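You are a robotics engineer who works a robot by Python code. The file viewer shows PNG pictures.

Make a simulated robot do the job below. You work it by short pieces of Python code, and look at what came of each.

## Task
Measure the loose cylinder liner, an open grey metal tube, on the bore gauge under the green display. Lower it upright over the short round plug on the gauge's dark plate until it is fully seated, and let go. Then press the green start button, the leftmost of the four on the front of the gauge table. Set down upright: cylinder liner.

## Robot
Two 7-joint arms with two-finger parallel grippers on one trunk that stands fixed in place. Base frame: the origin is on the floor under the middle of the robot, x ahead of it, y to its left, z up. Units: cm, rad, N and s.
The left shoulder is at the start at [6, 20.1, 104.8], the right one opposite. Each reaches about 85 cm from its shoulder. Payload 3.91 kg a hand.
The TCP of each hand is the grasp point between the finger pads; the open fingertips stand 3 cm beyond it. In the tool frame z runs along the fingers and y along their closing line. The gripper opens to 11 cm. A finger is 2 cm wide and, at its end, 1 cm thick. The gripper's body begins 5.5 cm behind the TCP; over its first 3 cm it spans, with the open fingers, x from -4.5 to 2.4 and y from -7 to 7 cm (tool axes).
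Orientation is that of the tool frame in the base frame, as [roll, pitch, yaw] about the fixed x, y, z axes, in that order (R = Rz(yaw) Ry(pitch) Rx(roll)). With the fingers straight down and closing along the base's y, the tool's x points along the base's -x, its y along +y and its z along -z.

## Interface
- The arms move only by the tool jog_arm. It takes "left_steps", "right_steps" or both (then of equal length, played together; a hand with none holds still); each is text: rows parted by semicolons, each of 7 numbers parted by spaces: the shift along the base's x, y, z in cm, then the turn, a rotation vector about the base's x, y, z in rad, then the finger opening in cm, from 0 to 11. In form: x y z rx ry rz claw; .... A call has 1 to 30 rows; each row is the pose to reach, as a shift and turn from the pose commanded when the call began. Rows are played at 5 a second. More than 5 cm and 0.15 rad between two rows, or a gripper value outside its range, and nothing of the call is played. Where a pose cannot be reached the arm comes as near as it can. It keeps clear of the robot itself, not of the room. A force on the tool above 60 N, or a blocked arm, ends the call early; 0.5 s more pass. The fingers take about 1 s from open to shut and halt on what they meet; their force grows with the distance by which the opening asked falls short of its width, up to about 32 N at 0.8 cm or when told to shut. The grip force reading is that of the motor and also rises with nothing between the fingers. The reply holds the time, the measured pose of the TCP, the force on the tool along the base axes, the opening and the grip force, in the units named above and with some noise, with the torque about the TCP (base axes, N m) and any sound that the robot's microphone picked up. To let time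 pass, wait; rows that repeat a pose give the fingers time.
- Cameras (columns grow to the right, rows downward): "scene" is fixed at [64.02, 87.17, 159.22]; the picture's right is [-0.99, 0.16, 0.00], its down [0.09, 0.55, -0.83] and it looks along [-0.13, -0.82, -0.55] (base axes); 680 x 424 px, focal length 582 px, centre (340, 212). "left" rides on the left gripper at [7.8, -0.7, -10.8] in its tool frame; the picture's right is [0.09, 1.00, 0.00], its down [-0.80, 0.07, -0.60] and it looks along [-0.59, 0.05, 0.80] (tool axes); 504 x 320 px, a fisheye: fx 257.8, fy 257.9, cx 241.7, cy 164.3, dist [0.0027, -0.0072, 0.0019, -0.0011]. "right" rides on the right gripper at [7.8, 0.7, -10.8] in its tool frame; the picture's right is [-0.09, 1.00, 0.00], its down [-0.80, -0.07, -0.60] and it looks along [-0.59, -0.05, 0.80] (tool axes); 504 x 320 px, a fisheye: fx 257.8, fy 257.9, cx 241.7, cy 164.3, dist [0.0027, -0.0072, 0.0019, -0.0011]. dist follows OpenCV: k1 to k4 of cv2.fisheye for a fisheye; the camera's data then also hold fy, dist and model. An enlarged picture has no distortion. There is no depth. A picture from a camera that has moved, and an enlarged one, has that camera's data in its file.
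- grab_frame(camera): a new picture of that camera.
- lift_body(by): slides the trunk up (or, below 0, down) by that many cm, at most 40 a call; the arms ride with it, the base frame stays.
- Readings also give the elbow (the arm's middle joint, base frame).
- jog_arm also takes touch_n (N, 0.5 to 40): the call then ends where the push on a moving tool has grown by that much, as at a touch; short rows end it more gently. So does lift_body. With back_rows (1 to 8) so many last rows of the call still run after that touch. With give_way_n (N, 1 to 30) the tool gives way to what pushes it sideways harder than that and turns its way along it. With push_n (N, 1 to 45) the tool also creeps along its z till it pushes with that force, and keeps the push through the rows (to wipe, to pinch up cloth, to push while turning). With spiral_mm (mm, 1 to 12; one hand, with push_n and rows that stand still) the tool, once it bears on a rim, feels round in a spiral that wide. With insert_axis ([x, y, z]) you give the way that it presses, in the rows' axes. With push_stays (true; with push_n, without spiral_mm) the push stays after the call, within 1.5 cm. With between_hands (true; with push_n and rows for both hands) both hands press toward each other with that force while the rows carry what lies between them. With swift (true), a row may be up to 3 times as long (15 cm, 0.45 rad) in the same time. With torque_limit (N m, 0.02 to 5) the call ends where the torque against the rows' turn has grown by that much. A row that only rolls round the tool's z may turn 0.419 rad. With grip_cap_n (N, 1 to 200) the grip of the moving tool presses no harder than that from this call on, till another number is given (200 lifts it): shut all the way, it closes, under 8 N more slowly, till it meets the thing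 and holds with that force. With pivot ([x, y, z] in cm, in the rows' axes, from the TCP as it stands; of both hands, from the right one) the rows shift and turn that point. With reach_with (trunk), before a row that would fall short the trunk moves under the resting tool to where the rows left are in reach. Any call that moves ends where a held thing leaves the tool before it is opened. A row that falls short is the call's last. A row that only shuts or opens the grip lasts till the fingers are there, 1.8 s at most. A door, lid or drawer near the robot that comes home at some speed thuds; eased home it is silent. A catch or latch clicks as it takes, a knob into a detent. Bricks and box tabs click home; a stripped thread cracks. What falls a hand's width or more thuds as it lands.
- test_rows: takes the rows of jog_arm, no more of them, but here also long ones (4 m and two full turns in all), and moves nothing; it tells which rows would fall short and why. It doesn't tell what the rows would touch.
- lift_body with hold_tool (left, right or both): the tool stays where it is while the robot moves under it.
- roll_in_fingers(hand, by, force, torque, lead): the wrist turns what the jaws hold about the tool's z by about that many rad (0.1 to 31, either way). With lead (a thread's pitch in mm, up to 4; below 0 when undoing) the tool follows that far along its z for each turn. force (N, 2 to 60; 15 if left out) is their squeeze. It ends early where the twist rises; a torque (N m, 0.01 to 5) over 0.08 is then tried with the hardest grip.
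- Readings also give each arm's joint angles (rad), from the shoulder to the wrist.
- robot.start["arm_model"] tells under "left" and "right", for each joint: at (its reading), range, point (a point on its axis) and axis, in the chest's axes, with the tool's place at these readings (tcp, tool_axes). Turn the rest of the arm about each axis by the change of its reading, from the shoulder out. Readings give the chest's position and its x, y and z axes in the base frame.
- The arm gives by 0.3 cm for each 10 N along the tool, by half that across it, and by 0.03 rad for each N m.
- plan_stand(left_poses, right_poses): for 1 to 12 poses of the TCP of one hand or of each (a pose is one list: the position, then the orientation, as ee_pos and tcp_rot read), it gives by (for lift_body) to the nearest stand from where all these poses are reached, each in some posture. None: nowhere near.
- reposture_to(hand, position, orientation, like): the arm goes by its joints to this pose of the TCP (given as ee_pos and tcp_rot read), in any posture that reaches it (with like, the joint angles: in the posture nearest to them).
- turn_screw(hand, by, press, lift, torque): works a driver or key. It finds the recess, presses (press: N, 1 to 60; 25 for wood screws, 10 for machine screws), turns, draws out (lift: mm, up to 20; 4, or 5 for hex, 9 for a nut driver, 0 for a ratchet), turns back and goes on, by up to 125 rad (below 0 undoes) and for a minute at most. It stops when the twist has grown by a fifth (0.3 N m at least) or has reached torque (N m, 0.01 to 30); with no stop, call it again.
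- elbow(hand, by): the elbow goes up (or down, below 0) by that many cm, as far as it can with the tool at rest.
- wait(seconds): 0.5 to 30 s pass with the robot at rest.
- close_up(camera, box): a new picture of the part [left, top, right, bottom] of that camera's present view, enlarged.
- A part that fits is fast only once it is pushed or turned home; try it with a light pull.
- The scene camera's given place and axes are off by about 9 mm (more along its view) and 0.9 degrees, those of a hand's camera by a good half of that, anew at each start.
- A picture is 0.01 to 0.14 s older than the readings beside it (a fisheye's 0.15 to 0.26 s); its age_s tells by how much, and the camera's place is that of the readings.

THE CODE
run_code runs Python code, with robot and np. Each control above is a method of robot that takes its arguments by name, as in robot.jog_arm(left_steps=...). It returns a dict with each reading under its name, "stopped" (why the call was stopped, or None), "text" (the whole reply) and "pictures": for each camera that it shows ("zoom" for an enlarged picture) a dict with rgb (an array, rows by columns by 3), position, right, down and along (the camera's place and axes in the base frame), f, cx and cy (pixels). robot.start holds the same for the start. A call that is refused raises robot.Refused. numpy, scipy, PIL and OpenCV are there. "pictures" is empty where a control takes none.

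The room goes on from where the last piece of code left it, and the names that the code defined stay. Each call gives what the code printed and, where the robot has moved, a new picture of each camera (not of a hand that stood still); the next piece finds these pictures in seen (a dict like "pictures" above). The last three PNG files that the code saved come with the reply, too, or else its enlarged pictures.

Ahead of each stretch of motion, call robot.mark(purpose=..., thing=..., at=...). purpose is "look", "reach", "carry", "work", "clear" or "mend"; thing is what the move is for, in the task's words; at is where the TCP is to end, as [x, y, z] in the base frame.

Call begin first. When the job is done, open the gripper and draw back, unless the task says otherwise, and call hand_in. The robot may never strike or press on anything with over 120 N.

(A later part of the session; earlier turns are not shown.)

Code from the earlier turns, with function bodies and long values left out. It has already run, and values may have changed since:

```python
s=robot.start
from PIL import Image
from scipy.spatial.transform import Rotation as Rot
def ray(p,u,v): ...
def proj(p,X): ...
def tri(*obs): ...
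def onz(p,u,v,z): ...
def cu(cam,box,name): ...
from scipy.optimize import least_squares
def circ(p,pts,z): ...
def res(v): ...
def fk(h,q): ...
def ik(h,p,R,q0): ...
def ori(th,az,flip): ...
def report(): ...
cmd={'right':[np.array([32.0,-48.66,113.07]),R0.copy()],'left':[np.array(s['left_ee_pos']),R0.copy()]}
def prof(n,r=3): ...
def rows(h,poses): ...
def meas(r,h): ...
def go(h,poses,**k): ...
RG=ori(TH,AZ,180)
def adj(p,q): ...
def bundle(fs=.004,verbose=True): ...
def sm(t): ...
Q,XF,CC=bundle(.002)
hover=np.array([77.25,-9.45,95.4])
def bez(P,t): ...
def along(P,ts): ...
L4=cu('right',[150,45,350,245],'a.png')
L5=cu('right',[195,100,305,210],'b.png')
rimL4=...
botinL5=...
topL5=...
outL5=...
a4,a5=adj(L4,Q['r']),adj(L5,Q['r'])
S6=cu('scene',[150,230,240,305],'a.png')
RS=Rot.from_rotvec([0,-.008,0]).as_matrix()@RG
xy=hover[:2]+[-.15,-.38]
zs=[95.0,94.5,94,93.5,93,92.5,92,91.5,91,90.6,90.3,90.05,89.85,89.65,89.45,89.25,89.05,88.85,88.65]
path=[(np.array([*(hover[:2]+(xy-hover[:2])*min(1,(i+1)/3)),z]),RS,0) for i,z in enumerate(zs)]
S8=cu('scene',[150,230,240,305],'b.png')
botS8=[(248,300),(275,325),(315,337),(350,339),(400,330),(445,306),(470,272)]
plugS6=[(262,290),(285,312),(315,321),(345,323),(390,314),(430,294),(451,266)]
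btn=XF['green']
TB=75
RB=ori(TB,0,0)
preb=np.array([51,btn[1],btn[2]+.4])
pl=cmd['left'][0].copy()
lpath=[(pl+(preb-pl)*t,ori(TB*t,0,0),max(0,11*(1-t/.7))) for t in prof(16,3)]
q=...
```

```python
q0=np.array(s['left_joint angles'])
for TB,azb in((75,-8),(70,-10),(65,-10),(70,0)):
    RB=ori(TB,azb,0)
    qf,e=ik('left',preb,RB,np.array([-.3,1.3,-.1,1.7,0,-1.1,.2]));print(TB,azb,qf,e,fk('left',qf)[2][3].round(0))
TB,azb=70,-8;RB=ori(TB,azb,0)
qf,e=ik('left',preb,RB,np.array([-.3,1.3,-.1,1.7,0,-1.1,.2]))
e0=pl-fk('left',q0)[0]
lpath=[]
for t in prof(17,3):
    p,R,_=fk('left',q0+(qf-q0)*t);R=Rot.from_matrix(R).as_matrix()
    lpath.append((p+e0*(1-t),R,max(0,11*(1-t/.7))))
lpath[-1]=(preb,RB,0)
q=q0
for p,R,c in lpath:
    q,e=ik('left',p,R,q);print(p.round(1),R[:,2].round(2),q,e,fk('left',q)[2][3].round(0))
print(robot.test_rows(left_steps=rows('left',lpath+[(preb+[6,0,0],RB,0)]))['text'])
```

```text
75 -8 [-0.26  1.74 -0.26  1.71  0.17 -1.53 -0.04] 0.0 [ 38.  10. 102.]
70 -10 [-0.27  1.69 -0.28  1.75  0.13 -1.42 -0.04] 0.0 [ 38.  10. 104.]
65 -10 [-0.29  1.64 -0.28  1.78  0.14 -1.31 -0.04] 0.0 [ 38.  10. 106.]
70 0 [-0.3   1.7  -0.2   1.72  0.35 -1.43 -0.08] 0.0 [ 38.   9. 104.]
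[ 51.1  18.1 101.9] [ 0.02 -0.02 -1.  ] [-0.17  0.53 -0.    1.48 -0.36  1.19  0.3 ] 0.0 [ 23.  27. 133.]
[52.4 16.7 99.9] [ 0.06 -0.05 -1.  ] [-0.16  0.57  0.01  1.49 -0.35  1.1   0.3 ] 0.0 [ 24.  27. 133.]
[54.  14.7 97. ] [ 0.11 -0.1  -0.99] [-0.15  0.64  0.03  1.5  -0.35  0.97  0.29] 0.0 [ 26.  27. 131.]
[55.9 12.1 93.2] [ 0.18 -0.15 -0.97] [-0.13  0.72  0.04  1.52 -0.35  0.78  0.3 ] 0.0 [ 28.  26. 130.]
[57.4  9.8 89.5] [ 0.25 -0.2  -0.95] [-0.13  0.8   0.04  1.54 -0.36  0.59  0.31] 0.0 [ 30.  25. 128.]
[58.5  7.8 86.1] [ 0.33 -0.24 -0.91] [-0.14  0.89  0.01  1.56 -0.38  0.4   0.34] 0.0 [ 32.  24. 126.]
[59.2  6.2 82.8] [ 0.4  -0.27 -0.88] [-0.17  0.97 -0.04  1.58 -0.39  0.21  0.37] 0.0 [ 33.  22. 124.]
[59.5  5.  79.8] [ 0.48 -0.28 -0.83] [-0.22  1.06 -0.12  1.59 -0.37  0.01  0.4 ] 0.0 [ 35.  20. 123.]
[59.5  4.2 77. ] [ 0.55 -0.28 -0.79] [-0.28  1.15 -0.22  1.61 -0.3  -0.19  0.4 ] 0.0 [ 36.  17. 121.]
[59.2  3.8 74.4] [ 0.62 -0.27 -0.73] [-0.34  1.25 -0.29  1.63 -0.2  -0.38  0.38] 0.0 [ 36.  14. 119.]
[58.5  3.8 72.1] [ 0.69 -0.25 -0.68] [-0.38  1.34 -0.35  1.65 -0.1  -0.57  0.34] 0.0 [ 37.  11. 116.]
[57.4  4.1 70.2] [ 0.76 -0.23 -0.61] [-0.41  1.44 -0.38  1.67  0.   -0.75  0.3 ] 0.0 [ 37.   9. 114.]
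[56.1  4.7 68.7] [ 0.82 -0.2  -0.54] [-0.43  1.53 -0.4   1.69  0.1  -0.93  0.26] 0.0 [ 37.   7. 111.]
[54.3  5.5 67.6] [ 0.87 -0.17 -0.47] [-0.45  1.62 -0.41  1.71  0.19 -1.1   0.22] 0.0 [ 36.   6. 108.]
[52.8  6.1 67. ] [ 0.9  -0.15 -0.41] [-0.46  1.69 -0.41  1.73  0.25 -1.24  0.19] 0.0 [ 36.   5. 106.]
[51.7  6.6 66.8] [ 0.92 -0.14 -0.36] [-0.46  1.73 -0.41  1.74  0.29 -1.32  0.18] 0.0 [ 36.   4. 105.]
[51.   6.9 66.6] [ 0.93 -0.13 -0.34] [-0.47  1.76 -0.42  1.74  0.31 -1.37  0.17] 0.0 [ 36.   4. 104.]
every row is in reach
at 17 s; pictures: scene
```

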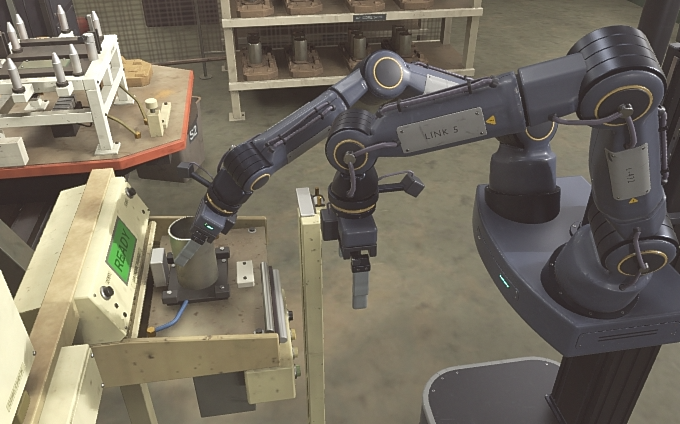

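```python
ts=prof(17,3)
for lean in(.2,.3,.4):
    lpath=[(pl+(preb-pl)*t,Rot.from_rotvec([-lean*np.sin(np.pi*t),0,0]).as_matrix()@ori(TB*t,azb*t,0),max(0,11*(1-t/.7))) for t in ts]
    q=q0;print(lean)
    for i,(p,R,c) in enumerate(lpath):
        q,e=ik('left',p,R,q)
        if i%2==0:print(p.round(1),R[:,2].round(2),q,e,fk('left',q)[2][3].round(0))
    print(robot.test_rows(left_steps=rows('left',lpath+[(preb+[6,0,0],RB,0)]))['text'])
```

```text
0.2
[ 50.4  18.5 102.3] [ 0.02 -0.01 -1.  ] [-0.17  0.51 -0.01  1.5  -0.36  1.19  0.3 ] 0.0 [ 22.  28. 133.]
[50.5 17.5 99. ] [ 0.13 -0.07 -0.99] [-0.15  0.49 -0.    1.64 -0.37  0.95  0.32] 0.0 [ 22.  28. 134.]
[50.6 15.8 93.9] [ 0.3  -0.14 -0.94] [-0.13  0.51 -0.03  1.84 -0.42  0.53  0.37] 0.0 [ 22.  28. 133.]
[50.6 14.1 88.7] [ 0.46 -0.19 -0.87] [-0.25  0.62 -0.23  2.   -0.46  0.07  0.46] 0.0 [ 25.  25. 132.]
[50.7 12.4 83.5] [ 0.61 -0.2  -0.77] [-0.4   0.85 -0.43  2.08 -0.29 -0.4   0.4 ] 0.0 [ 29.  18. 129.]
[50.8 10.7 78.3] [ 0.73 -0.18 -0.65] [-0.44  1.13 -0.46  2.08 -0.09 -0.81  0.33] 0.0 [ 34.  13. 123.]
[50.9  9.1 73.1] [ 0.84 -0.15 -0.52] [-0.46  1.42 -0.43  1.98  0.1  -1.12  0.26] 0.0 [ 36.   8. 115.]
[51.   7.6 68.6] [ 0.91 -0.13 -0.4 ] [-0.46  1.65 -0.41  1.83  0.25 -1.31  0.19] 0.0 [ 36.   5. 107.]
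[51.   6.9 66.6] [ 0.93 -0.13 -0.34] [-0.46  1.75 -0.41  1.74  0.3  -1.37  0.16] 0.0 [ 36.   4. 104.]
every row is in reach
0.3
[ 50.4  18.5 102.3] [ 0.02 -0.02 -1.  ] [-0.17  0.5  -0.01  1.5  -0.36  1.19  0.3 ] 0.0 [ 22.  28. 134.]
[50.5 17.5 99. ] [ 0.13 -0.1  -0.99] [-0.12  0.49  0.01  1.65 -0.33  0.94  0.29] 0.0 [ 22.  29. 133.]
[50.6 15.8 93.9] [ 0.3  -0.21 -0.93] [-0.05  0.51  0.03  1.85 -0.32  0.51  0.28] 0.0 [ 22.  29. 133.]
[50.6 14.1 88.7] [ 0.46 -0.27 -0.84] [-0.06  0.61 -0.05  2.   -0.35  0.06  0.3 ] 0.0 [ 25.  29. 131.]
[50.7 12.4 83.5] [ 0.61 -0.28 -0.74] [-0.15  0.8  -0.19  2.08 -0.25 -0.4   0.24] 0.0 [ 30.  25. 128.]
[50.8 10.7 78.3] [ 0.73 -0.24 -0.64] [-0.2   1.07 -0.23  2.08 -0.11 -0.82  0.15] 0.0 [ 35.  20. 122.]
[50.9  9.1 73.1] [ 0.84 -0.18 -0.52] [-0.23  1.35 -0.24  1.98  0.03 -1.15  0.06] 0.0 [ 38.  16. 114.]
[51.   7.6 68.6] [ 0.91 -0.14 -0.4 ] [-0.25  1.59 -0.24  1.83  0.13 -1.36 -0.03] 0.0 [ 39.  12. 107.]
[51.   6.9 66.6] [ 0.93 -0.13 -0.34] [-0.25  1.68 -0.24  1.74  0.16 -1.43 -0.07] 0.0 [ 39.  11. 104.]
every row is in reach
0.4
[ 50.4  18.5 102.3] [ 0.02 -0.02 -1.  ] [-0.17  0.5  -0.01  1.5  -0.35  1.19  0.3 ] 0.0 [ 22.  28. 134.]
[50.5 17.5 99. ] [ 0.13 -0.13 -0.98] [-0.1   0.48  0.02  1.65 -0.3   0.93  0.26] 0.0 [ 21.  29. 134.]
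[50.6 15.8 93.9] [ 0.3  -0.28 -0.91] [ 0.03  0.5   0.09  1.85 -0.22  0.5   0.17] 0.0 [ 22.  31. 133.]
[50.6 14.1 88.7] [ 0.46 -0.35 -0.82] [ 0.14  0.61  0.14  2.   -0.22  0.06  0.13] 0.0 [ 25.  32. 130.]
[50.7 12.4 83.5] [ 0.61 -0.35 -0.71] [ 0.12  0.8   0.08  2.08 -0.21 -0.39  0.08] 0.0 [ 30.  31. 126.]
[50.8 10.7 78.3] [ 0.73 -0.29 -0.61] [ 0.06  1.05  0.01  2.08 -0.14 -0.81 -0.02] 0.0 [ 35.  28. 120.]
[50.9  9.1 73.1] [ 0.84 -0.21 -0.5 ] [ 0.    1.32 -0.03  1.98 -0.05 -1.16 -0.14] 0.0 [ 39.  23. 113.]
[51.   7.6 68.6] [ 0.91 -0.15 -0.39] [-0.04  1.56 -0.06  1.83  0.01 -1.38 -0.24] 0.0 [ 40.  19. 106.]
[51.   6.9 66.6] [ 0.93 -0.13 -0.34] [-0.06  1.65 -0.08  1.74  0.03 -1.45 -0.29] 0.0 [ 40.  17. 103.]
every row is in reach
at 17 s; pictures: scene
```

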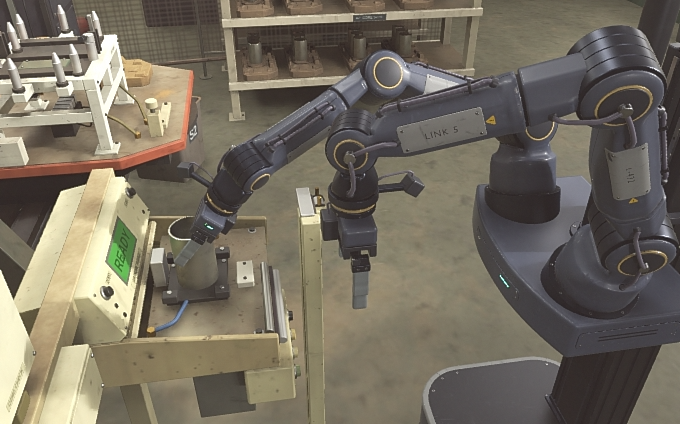

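```python
pr,Rr=cmd['right'];back=pr-14*Rr[:,2]
robot.mark(purpose='clear',thing='cylinder liner',at=back.tolist())
r6=go('right',[(pr,Rr,11)]+[(pr+(back-pr)*t,Rr,11) for t in prof(8,3)])
S9=cu('scene',[150,230,240,305],'a.png')
S10=cu('scene',[90,170,290,320],'b.png')
L7=cu('right',[170,10,320,160],'c.png')
```

```text
time: 19.5
right_ee_pos: [68.64, -8.13, 100.62]
right_tcp_rot: [3.139, -0.655, -0.169]
right_ft_force: [0.2, -1.1, 1.1]
right_torque: [-0.02, -0.01, -0.02]
right_gripper_width: 10.96
right_grasp_force: 0.0
right_joint angles: [-0.204, 0.881, 0.237, 1.211, -1.141, 0.838, -2.063]
right_elbow: [31.47, -22.55, 127.0]
right joints allow a turn about the tool's z of: [6.283, -0.873]
trunk travel left (down, up): [-49.2, 9.8]
chest position: [0.26, 0.05, 104.74]
chest axes: [[1.0, 0.0, -0.0024], [0.0, 1.0, -0.0003], [0.0024, 0.0003, 1.0]]
err [ 0.05  0.01 -0.21] [0. 0. 0.]
at 20 s; pictures: scene, right, a.png, b.png, c.png
```

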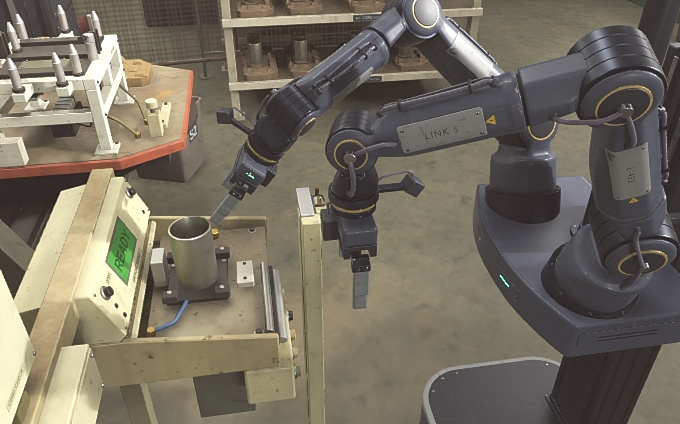

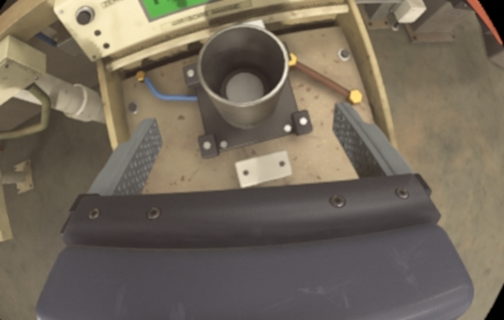

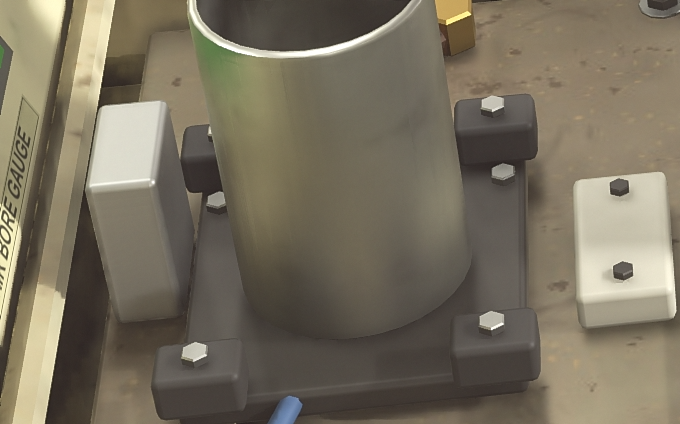

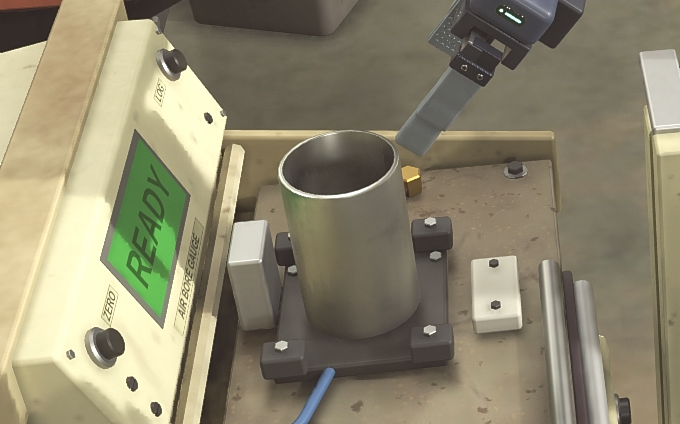

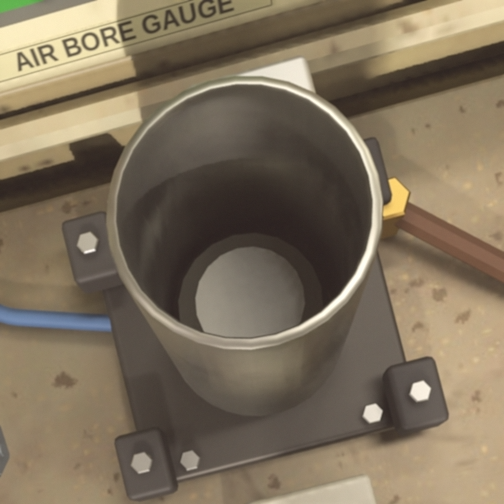

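```python
preb=np.array([51,7.2,66.9])
lpath=[(pl+(preb-pl)*t,Rot.from_rotvec([-.3*np.sin(np.pi*t),0,0]).as_matrix()@ori(TB*t,azb*t,0),max(0,11*(1-t/.7))) for t in ts]
robot.mark(purpose='reach',thing='green start button',at=[55.3,7.2,66.9])
r7=go('left',lpath)
P7=robot.grab_frame(camera='left')['pictures']['left']
B1=cu('left',[170,70,320,220],'a.png')
S11=cu('scene',[260,320,380,410],'b.png')
Image.fromarray(P7['rgb']).resize((1512,960),Image.BICUBIC).save('c.png')
```

```text
time: 24.1
left_ee_pos: [50.79, 7.36, 66.92]
left_tcp_rot: [-3.129, 1.218, 3.009]
left_ft_force: [-0.3, 0.6, 0.0]
left_torque: [0.02, -0.01, 0.02]
left_gripper_width: 0.0
left_grasp_force: 24.9
left_joint angles: [-0.3, 1.684, -0.283, 1.77, 0.185, -1.433, -0.009]
left_elbow: [38.13, 9.61, 104.71]
left joints allow a turn about the tool's z of: [3.665, -4.363]
trunk travel left (down, up): [-49.2, 9.8]
chest position: [0.16, -0.07, 104.9]
chest axes: [[1.0, 0.0, -0.0025], [0.0, 1.0, 0.0004], [0.0025, -0.0004, 1.0]]
err [-0.21  0.16  0.02] [-0.0038  0.0043 -0.0048]
at 24 s; pictures: scene, left, a.png, b.png, c.png
```

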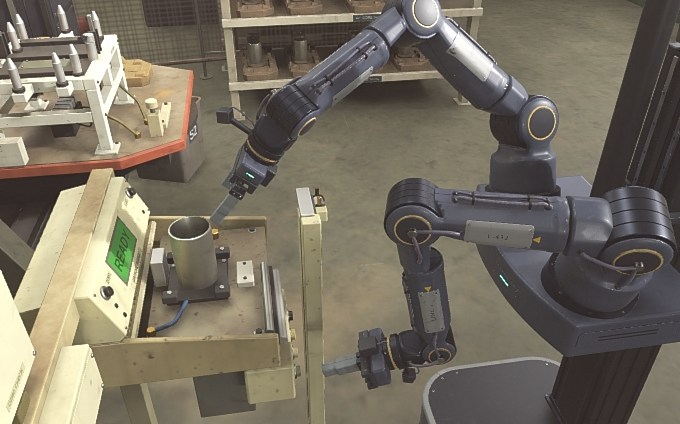

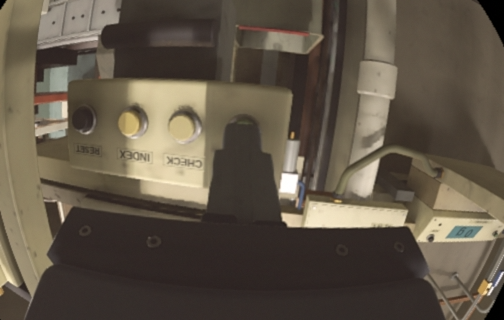

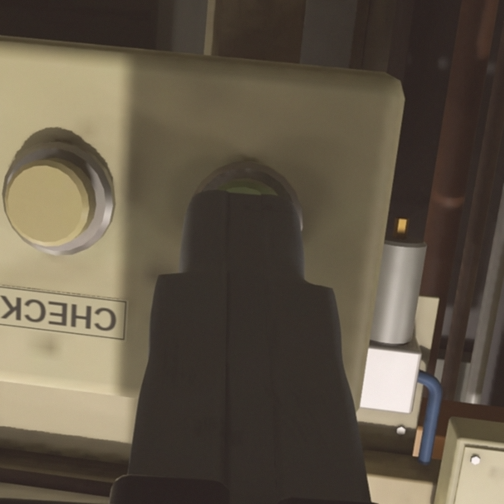

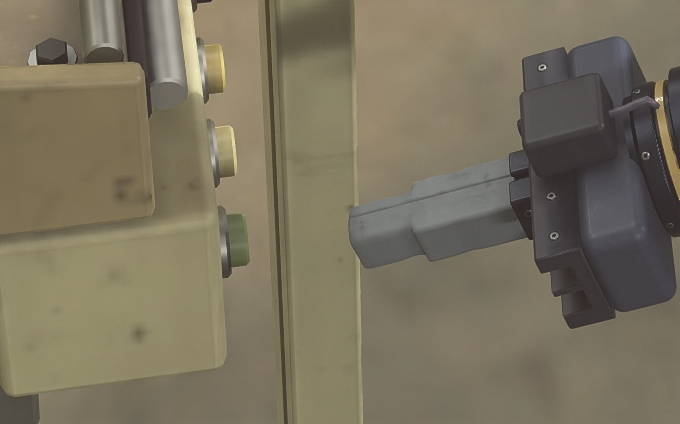

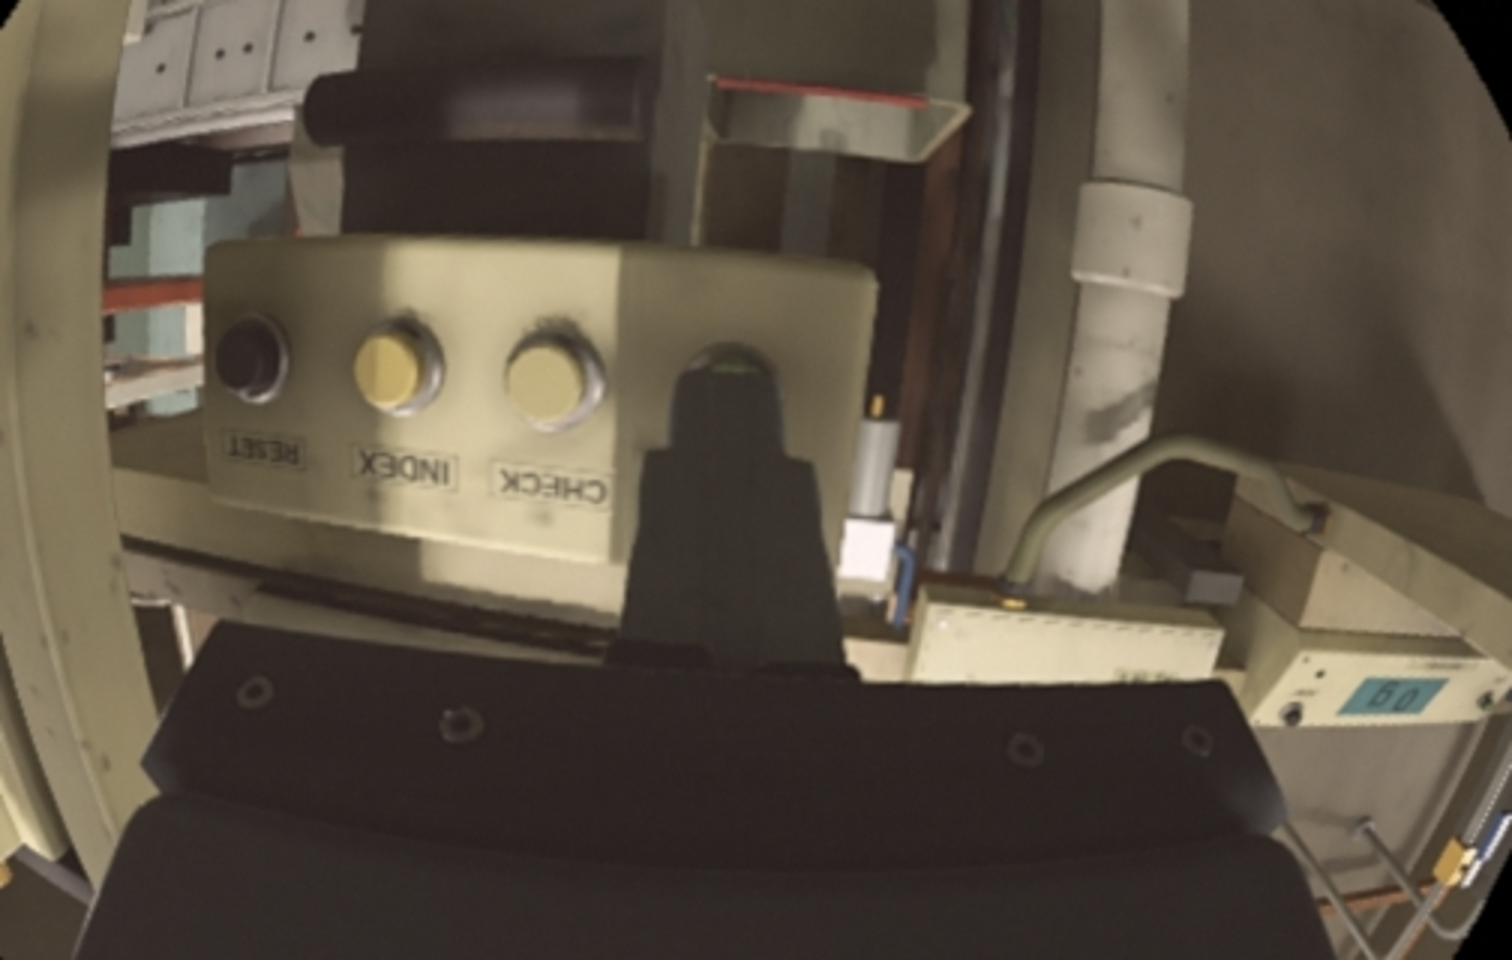

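```python
tp7,R7=meas(r7,'left')
tip=lambda x,y=0:tp7+R7@[x,y,3.05]
print('tips',tip(1).round(2),tip(0).round(2),tip(-1).round(2),proj(B1,tip(1)),proj(adj(S11,Q['s']),[tip(-1,0),tip(-1,1),tip(1,1)]))
ql2=np.r_[least_squares(lambda v:proj(adj(B1,np.r_[v,0,0,0,0]),tip(1))[0]-[244,193],[0,0]).x,0,0,0,0];print(ql2)
def onx(p,u,v,x):
    o,d=ray(p,u,v);return (o+d*(x-o[0])/d[0]).round(2)
print(onx(adj(B1,ql2),245,221,58.2),onx(adj(B1,ql2),46,204,58.2))
print(tri((adj(B1,ql2),245,221),(adj(S11,Q['s']),247,239)),tri((adj(B1,ql2),46,204),(adj(S11,Q['s']),236,151)))
```

```text
tips [53.28  6.99 64.93] [53.62  6.94 65.87] [53.96  6.9  66.8 ] [[251.31906822 175.12351351]] [[345.02721777 217.0118039 ]
 [344.8895974  235.48368444]
 [361.49626957 264.30129861]]
[ 0.13903656 -0.33957949  0.          0.          0.          0.        ]
[58.2   6.59 66.26] [58.2   1.38 66.35]
(array([58.17,  6.7 , 66.16]), [0.14, 0.14]) (array([58.06,  1.62, 66.17]), [0.23, 0.23])
at 24 s; pictures: none, as the robot has not moved
```

```python
xs=[.5,1,1.5,2,2.5,3,3.5,3.9,4.2,4.4,4.6,4.75,4.9,5.05,5.2,5.35,5.5]
path=[(preb+[x,-.25*min(1,x/3),-.35*min(1,x/3)],RB,0) for x in xs]
robot.mark(purpose='work',thing='green start button',at=(preb+[4.7,-.25,-.35]).tolist())
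r8=go('left',path,touch_n=12)
S12=cu('scene',[260,320,380,410],'a.png')
S13=cu('scene',[90,170,290,320],'b.png')
```

```text
time: 27.8
left_ee_pos: [55.37, 7.09, 66.7]
left_tcp_rot: [-3.13, 1.217, 3.012]
left_ft_force: [-4.5, -0.8, 0.0]
left_torque: [-0.01, -0.01, -0.03]
left_gripper_width: 0.0
left_grasp_force: 24.8
left_joint angles: [-0.279, 1.667, -0.3, 1.635, 0.161, -1.286, -0.023]
left_elbow: [38.45, 10.13, 104.95]
left joints allow a turn about the tool's z of: [3.665, -4.363]
trunk travel left (down, up): [-49.2, 9.8]
chest position: [0.16, -0.05, 104.9]
chest axes: [[1.0, 0.0, -0.0023], [0.0, 1.0, 0.0002], [0.0023, -0.0002, 1.0]]
heard: click
stopped in row 16 (left hand): the force on the tool changed by as much as was asked; the commanded pose now lies on the row's line, as far along as the tool got
err [-1.13  0.14  0.15] [-0.0033  0.0052 -0.0009]
at 28 s; pictures: scene, left, a.png, b.png
```

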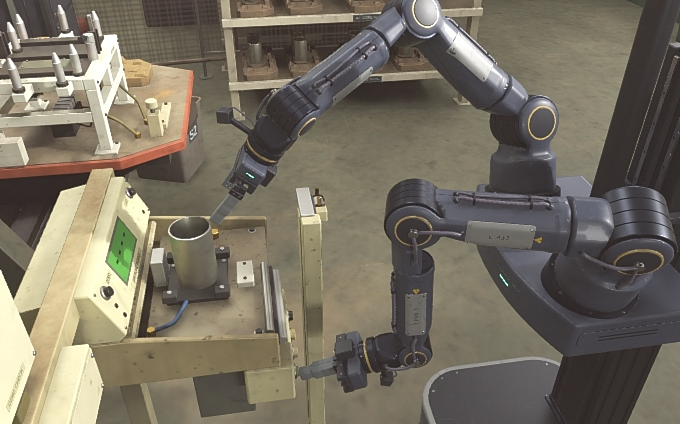

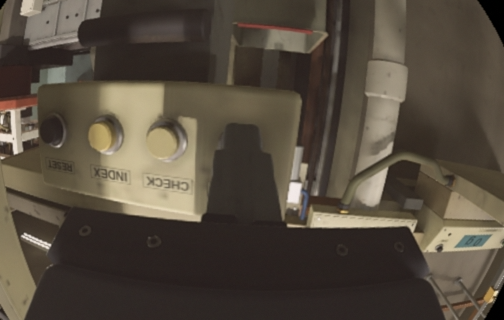

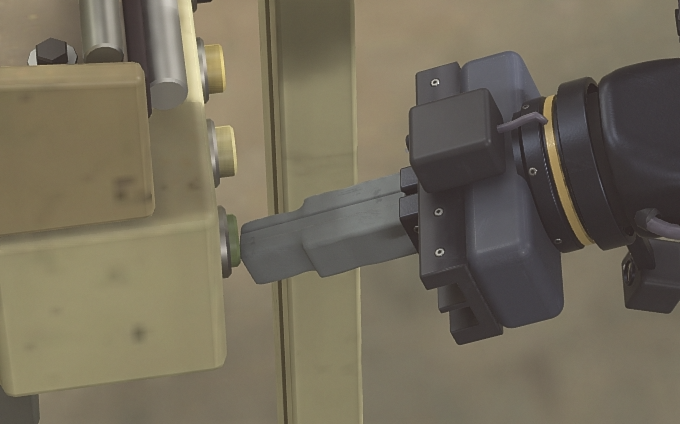

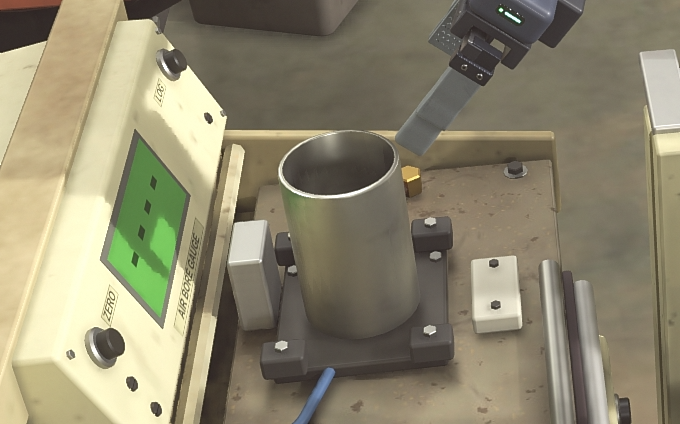

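```python
pq,Rq=cmd['left'];end=pq+[-10,1,2]
robot.mark(purpose='clear',thing='green start button',at=end.tolist())
r9=go('left',[(pq+(end-pq)*np.array([t,t*t,t*t]),Rq,float(np.clip(11*(t-.2)/.65,0,11))) for t in prof(8,3)])
S14=cu('scene',[90,170,290,320],'a.png')
S15=cu('scene',[260,300,400,410],'b.png')
```

```text
time: 29.6
left_ee_pos: [45.42, 8.1, 68.84]
left_tcp_rot: [3.131, 1.217, 2.99]
left_ft_force: [0.6, 0.4, -0.7]
left_torque: [0.03, 0.0, 0.04]
left_gripper_width: 10.99
left_grasp_force: 0.0
left_joint angles: [-0.312, 1.688, -0.253, 1.948, 0.208, -1.611, -0.003]
left_elbow: [37.71, 9.18, 104.7]
left joints allow a turn about the tool's z of: [3.665, -4.538]
trunk travel left (down, up): [-49.2, 9.8]
chest position: [0.15, -0.06, 104.9]
chest axes: [[1.0, 0.0, -0.0024], [0.0, 1.0, 0.0002], [0.0024, -0.0002, 1.0]]
err [0.05 0.01 0.14] [ 0.0076 -0.0011 -0.0012]
at 30 s; pictures: scene, left, a.png, b.png
```

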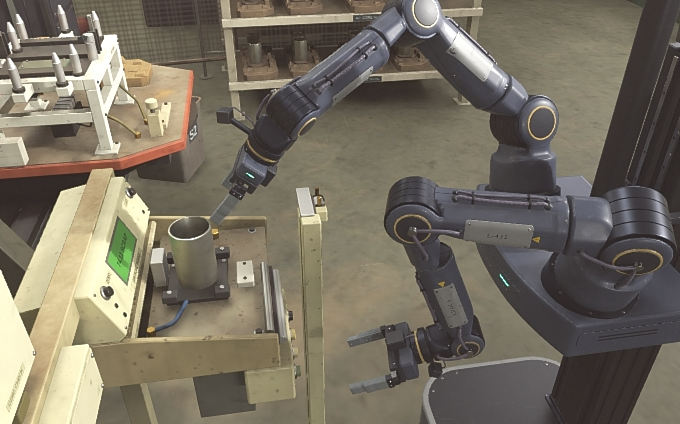

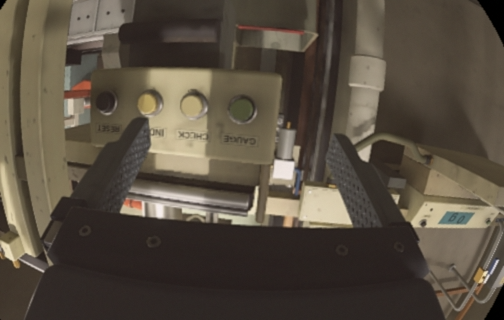

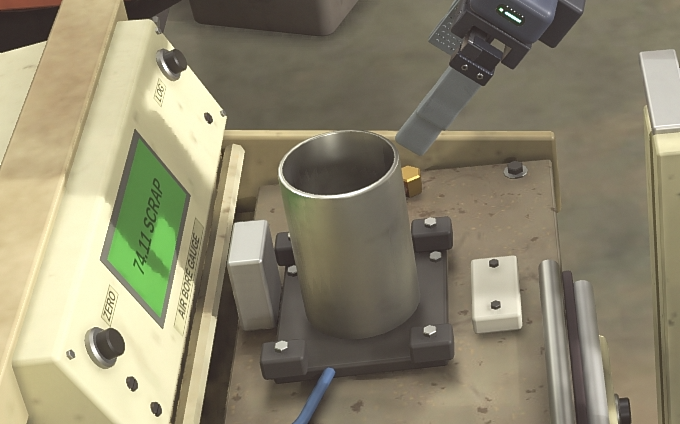

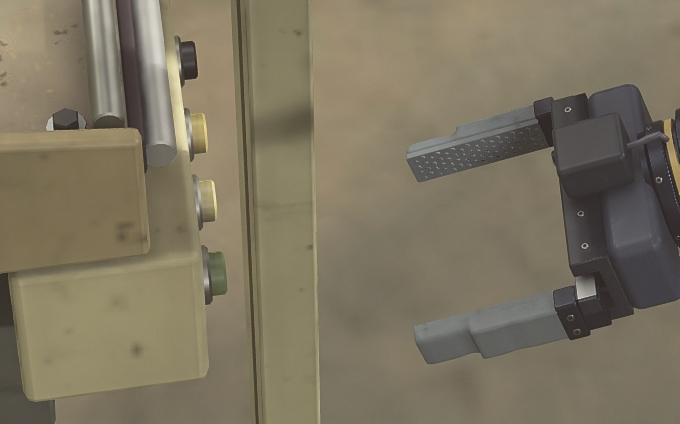

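Request:
hand_in()

```text
Handed in.
```

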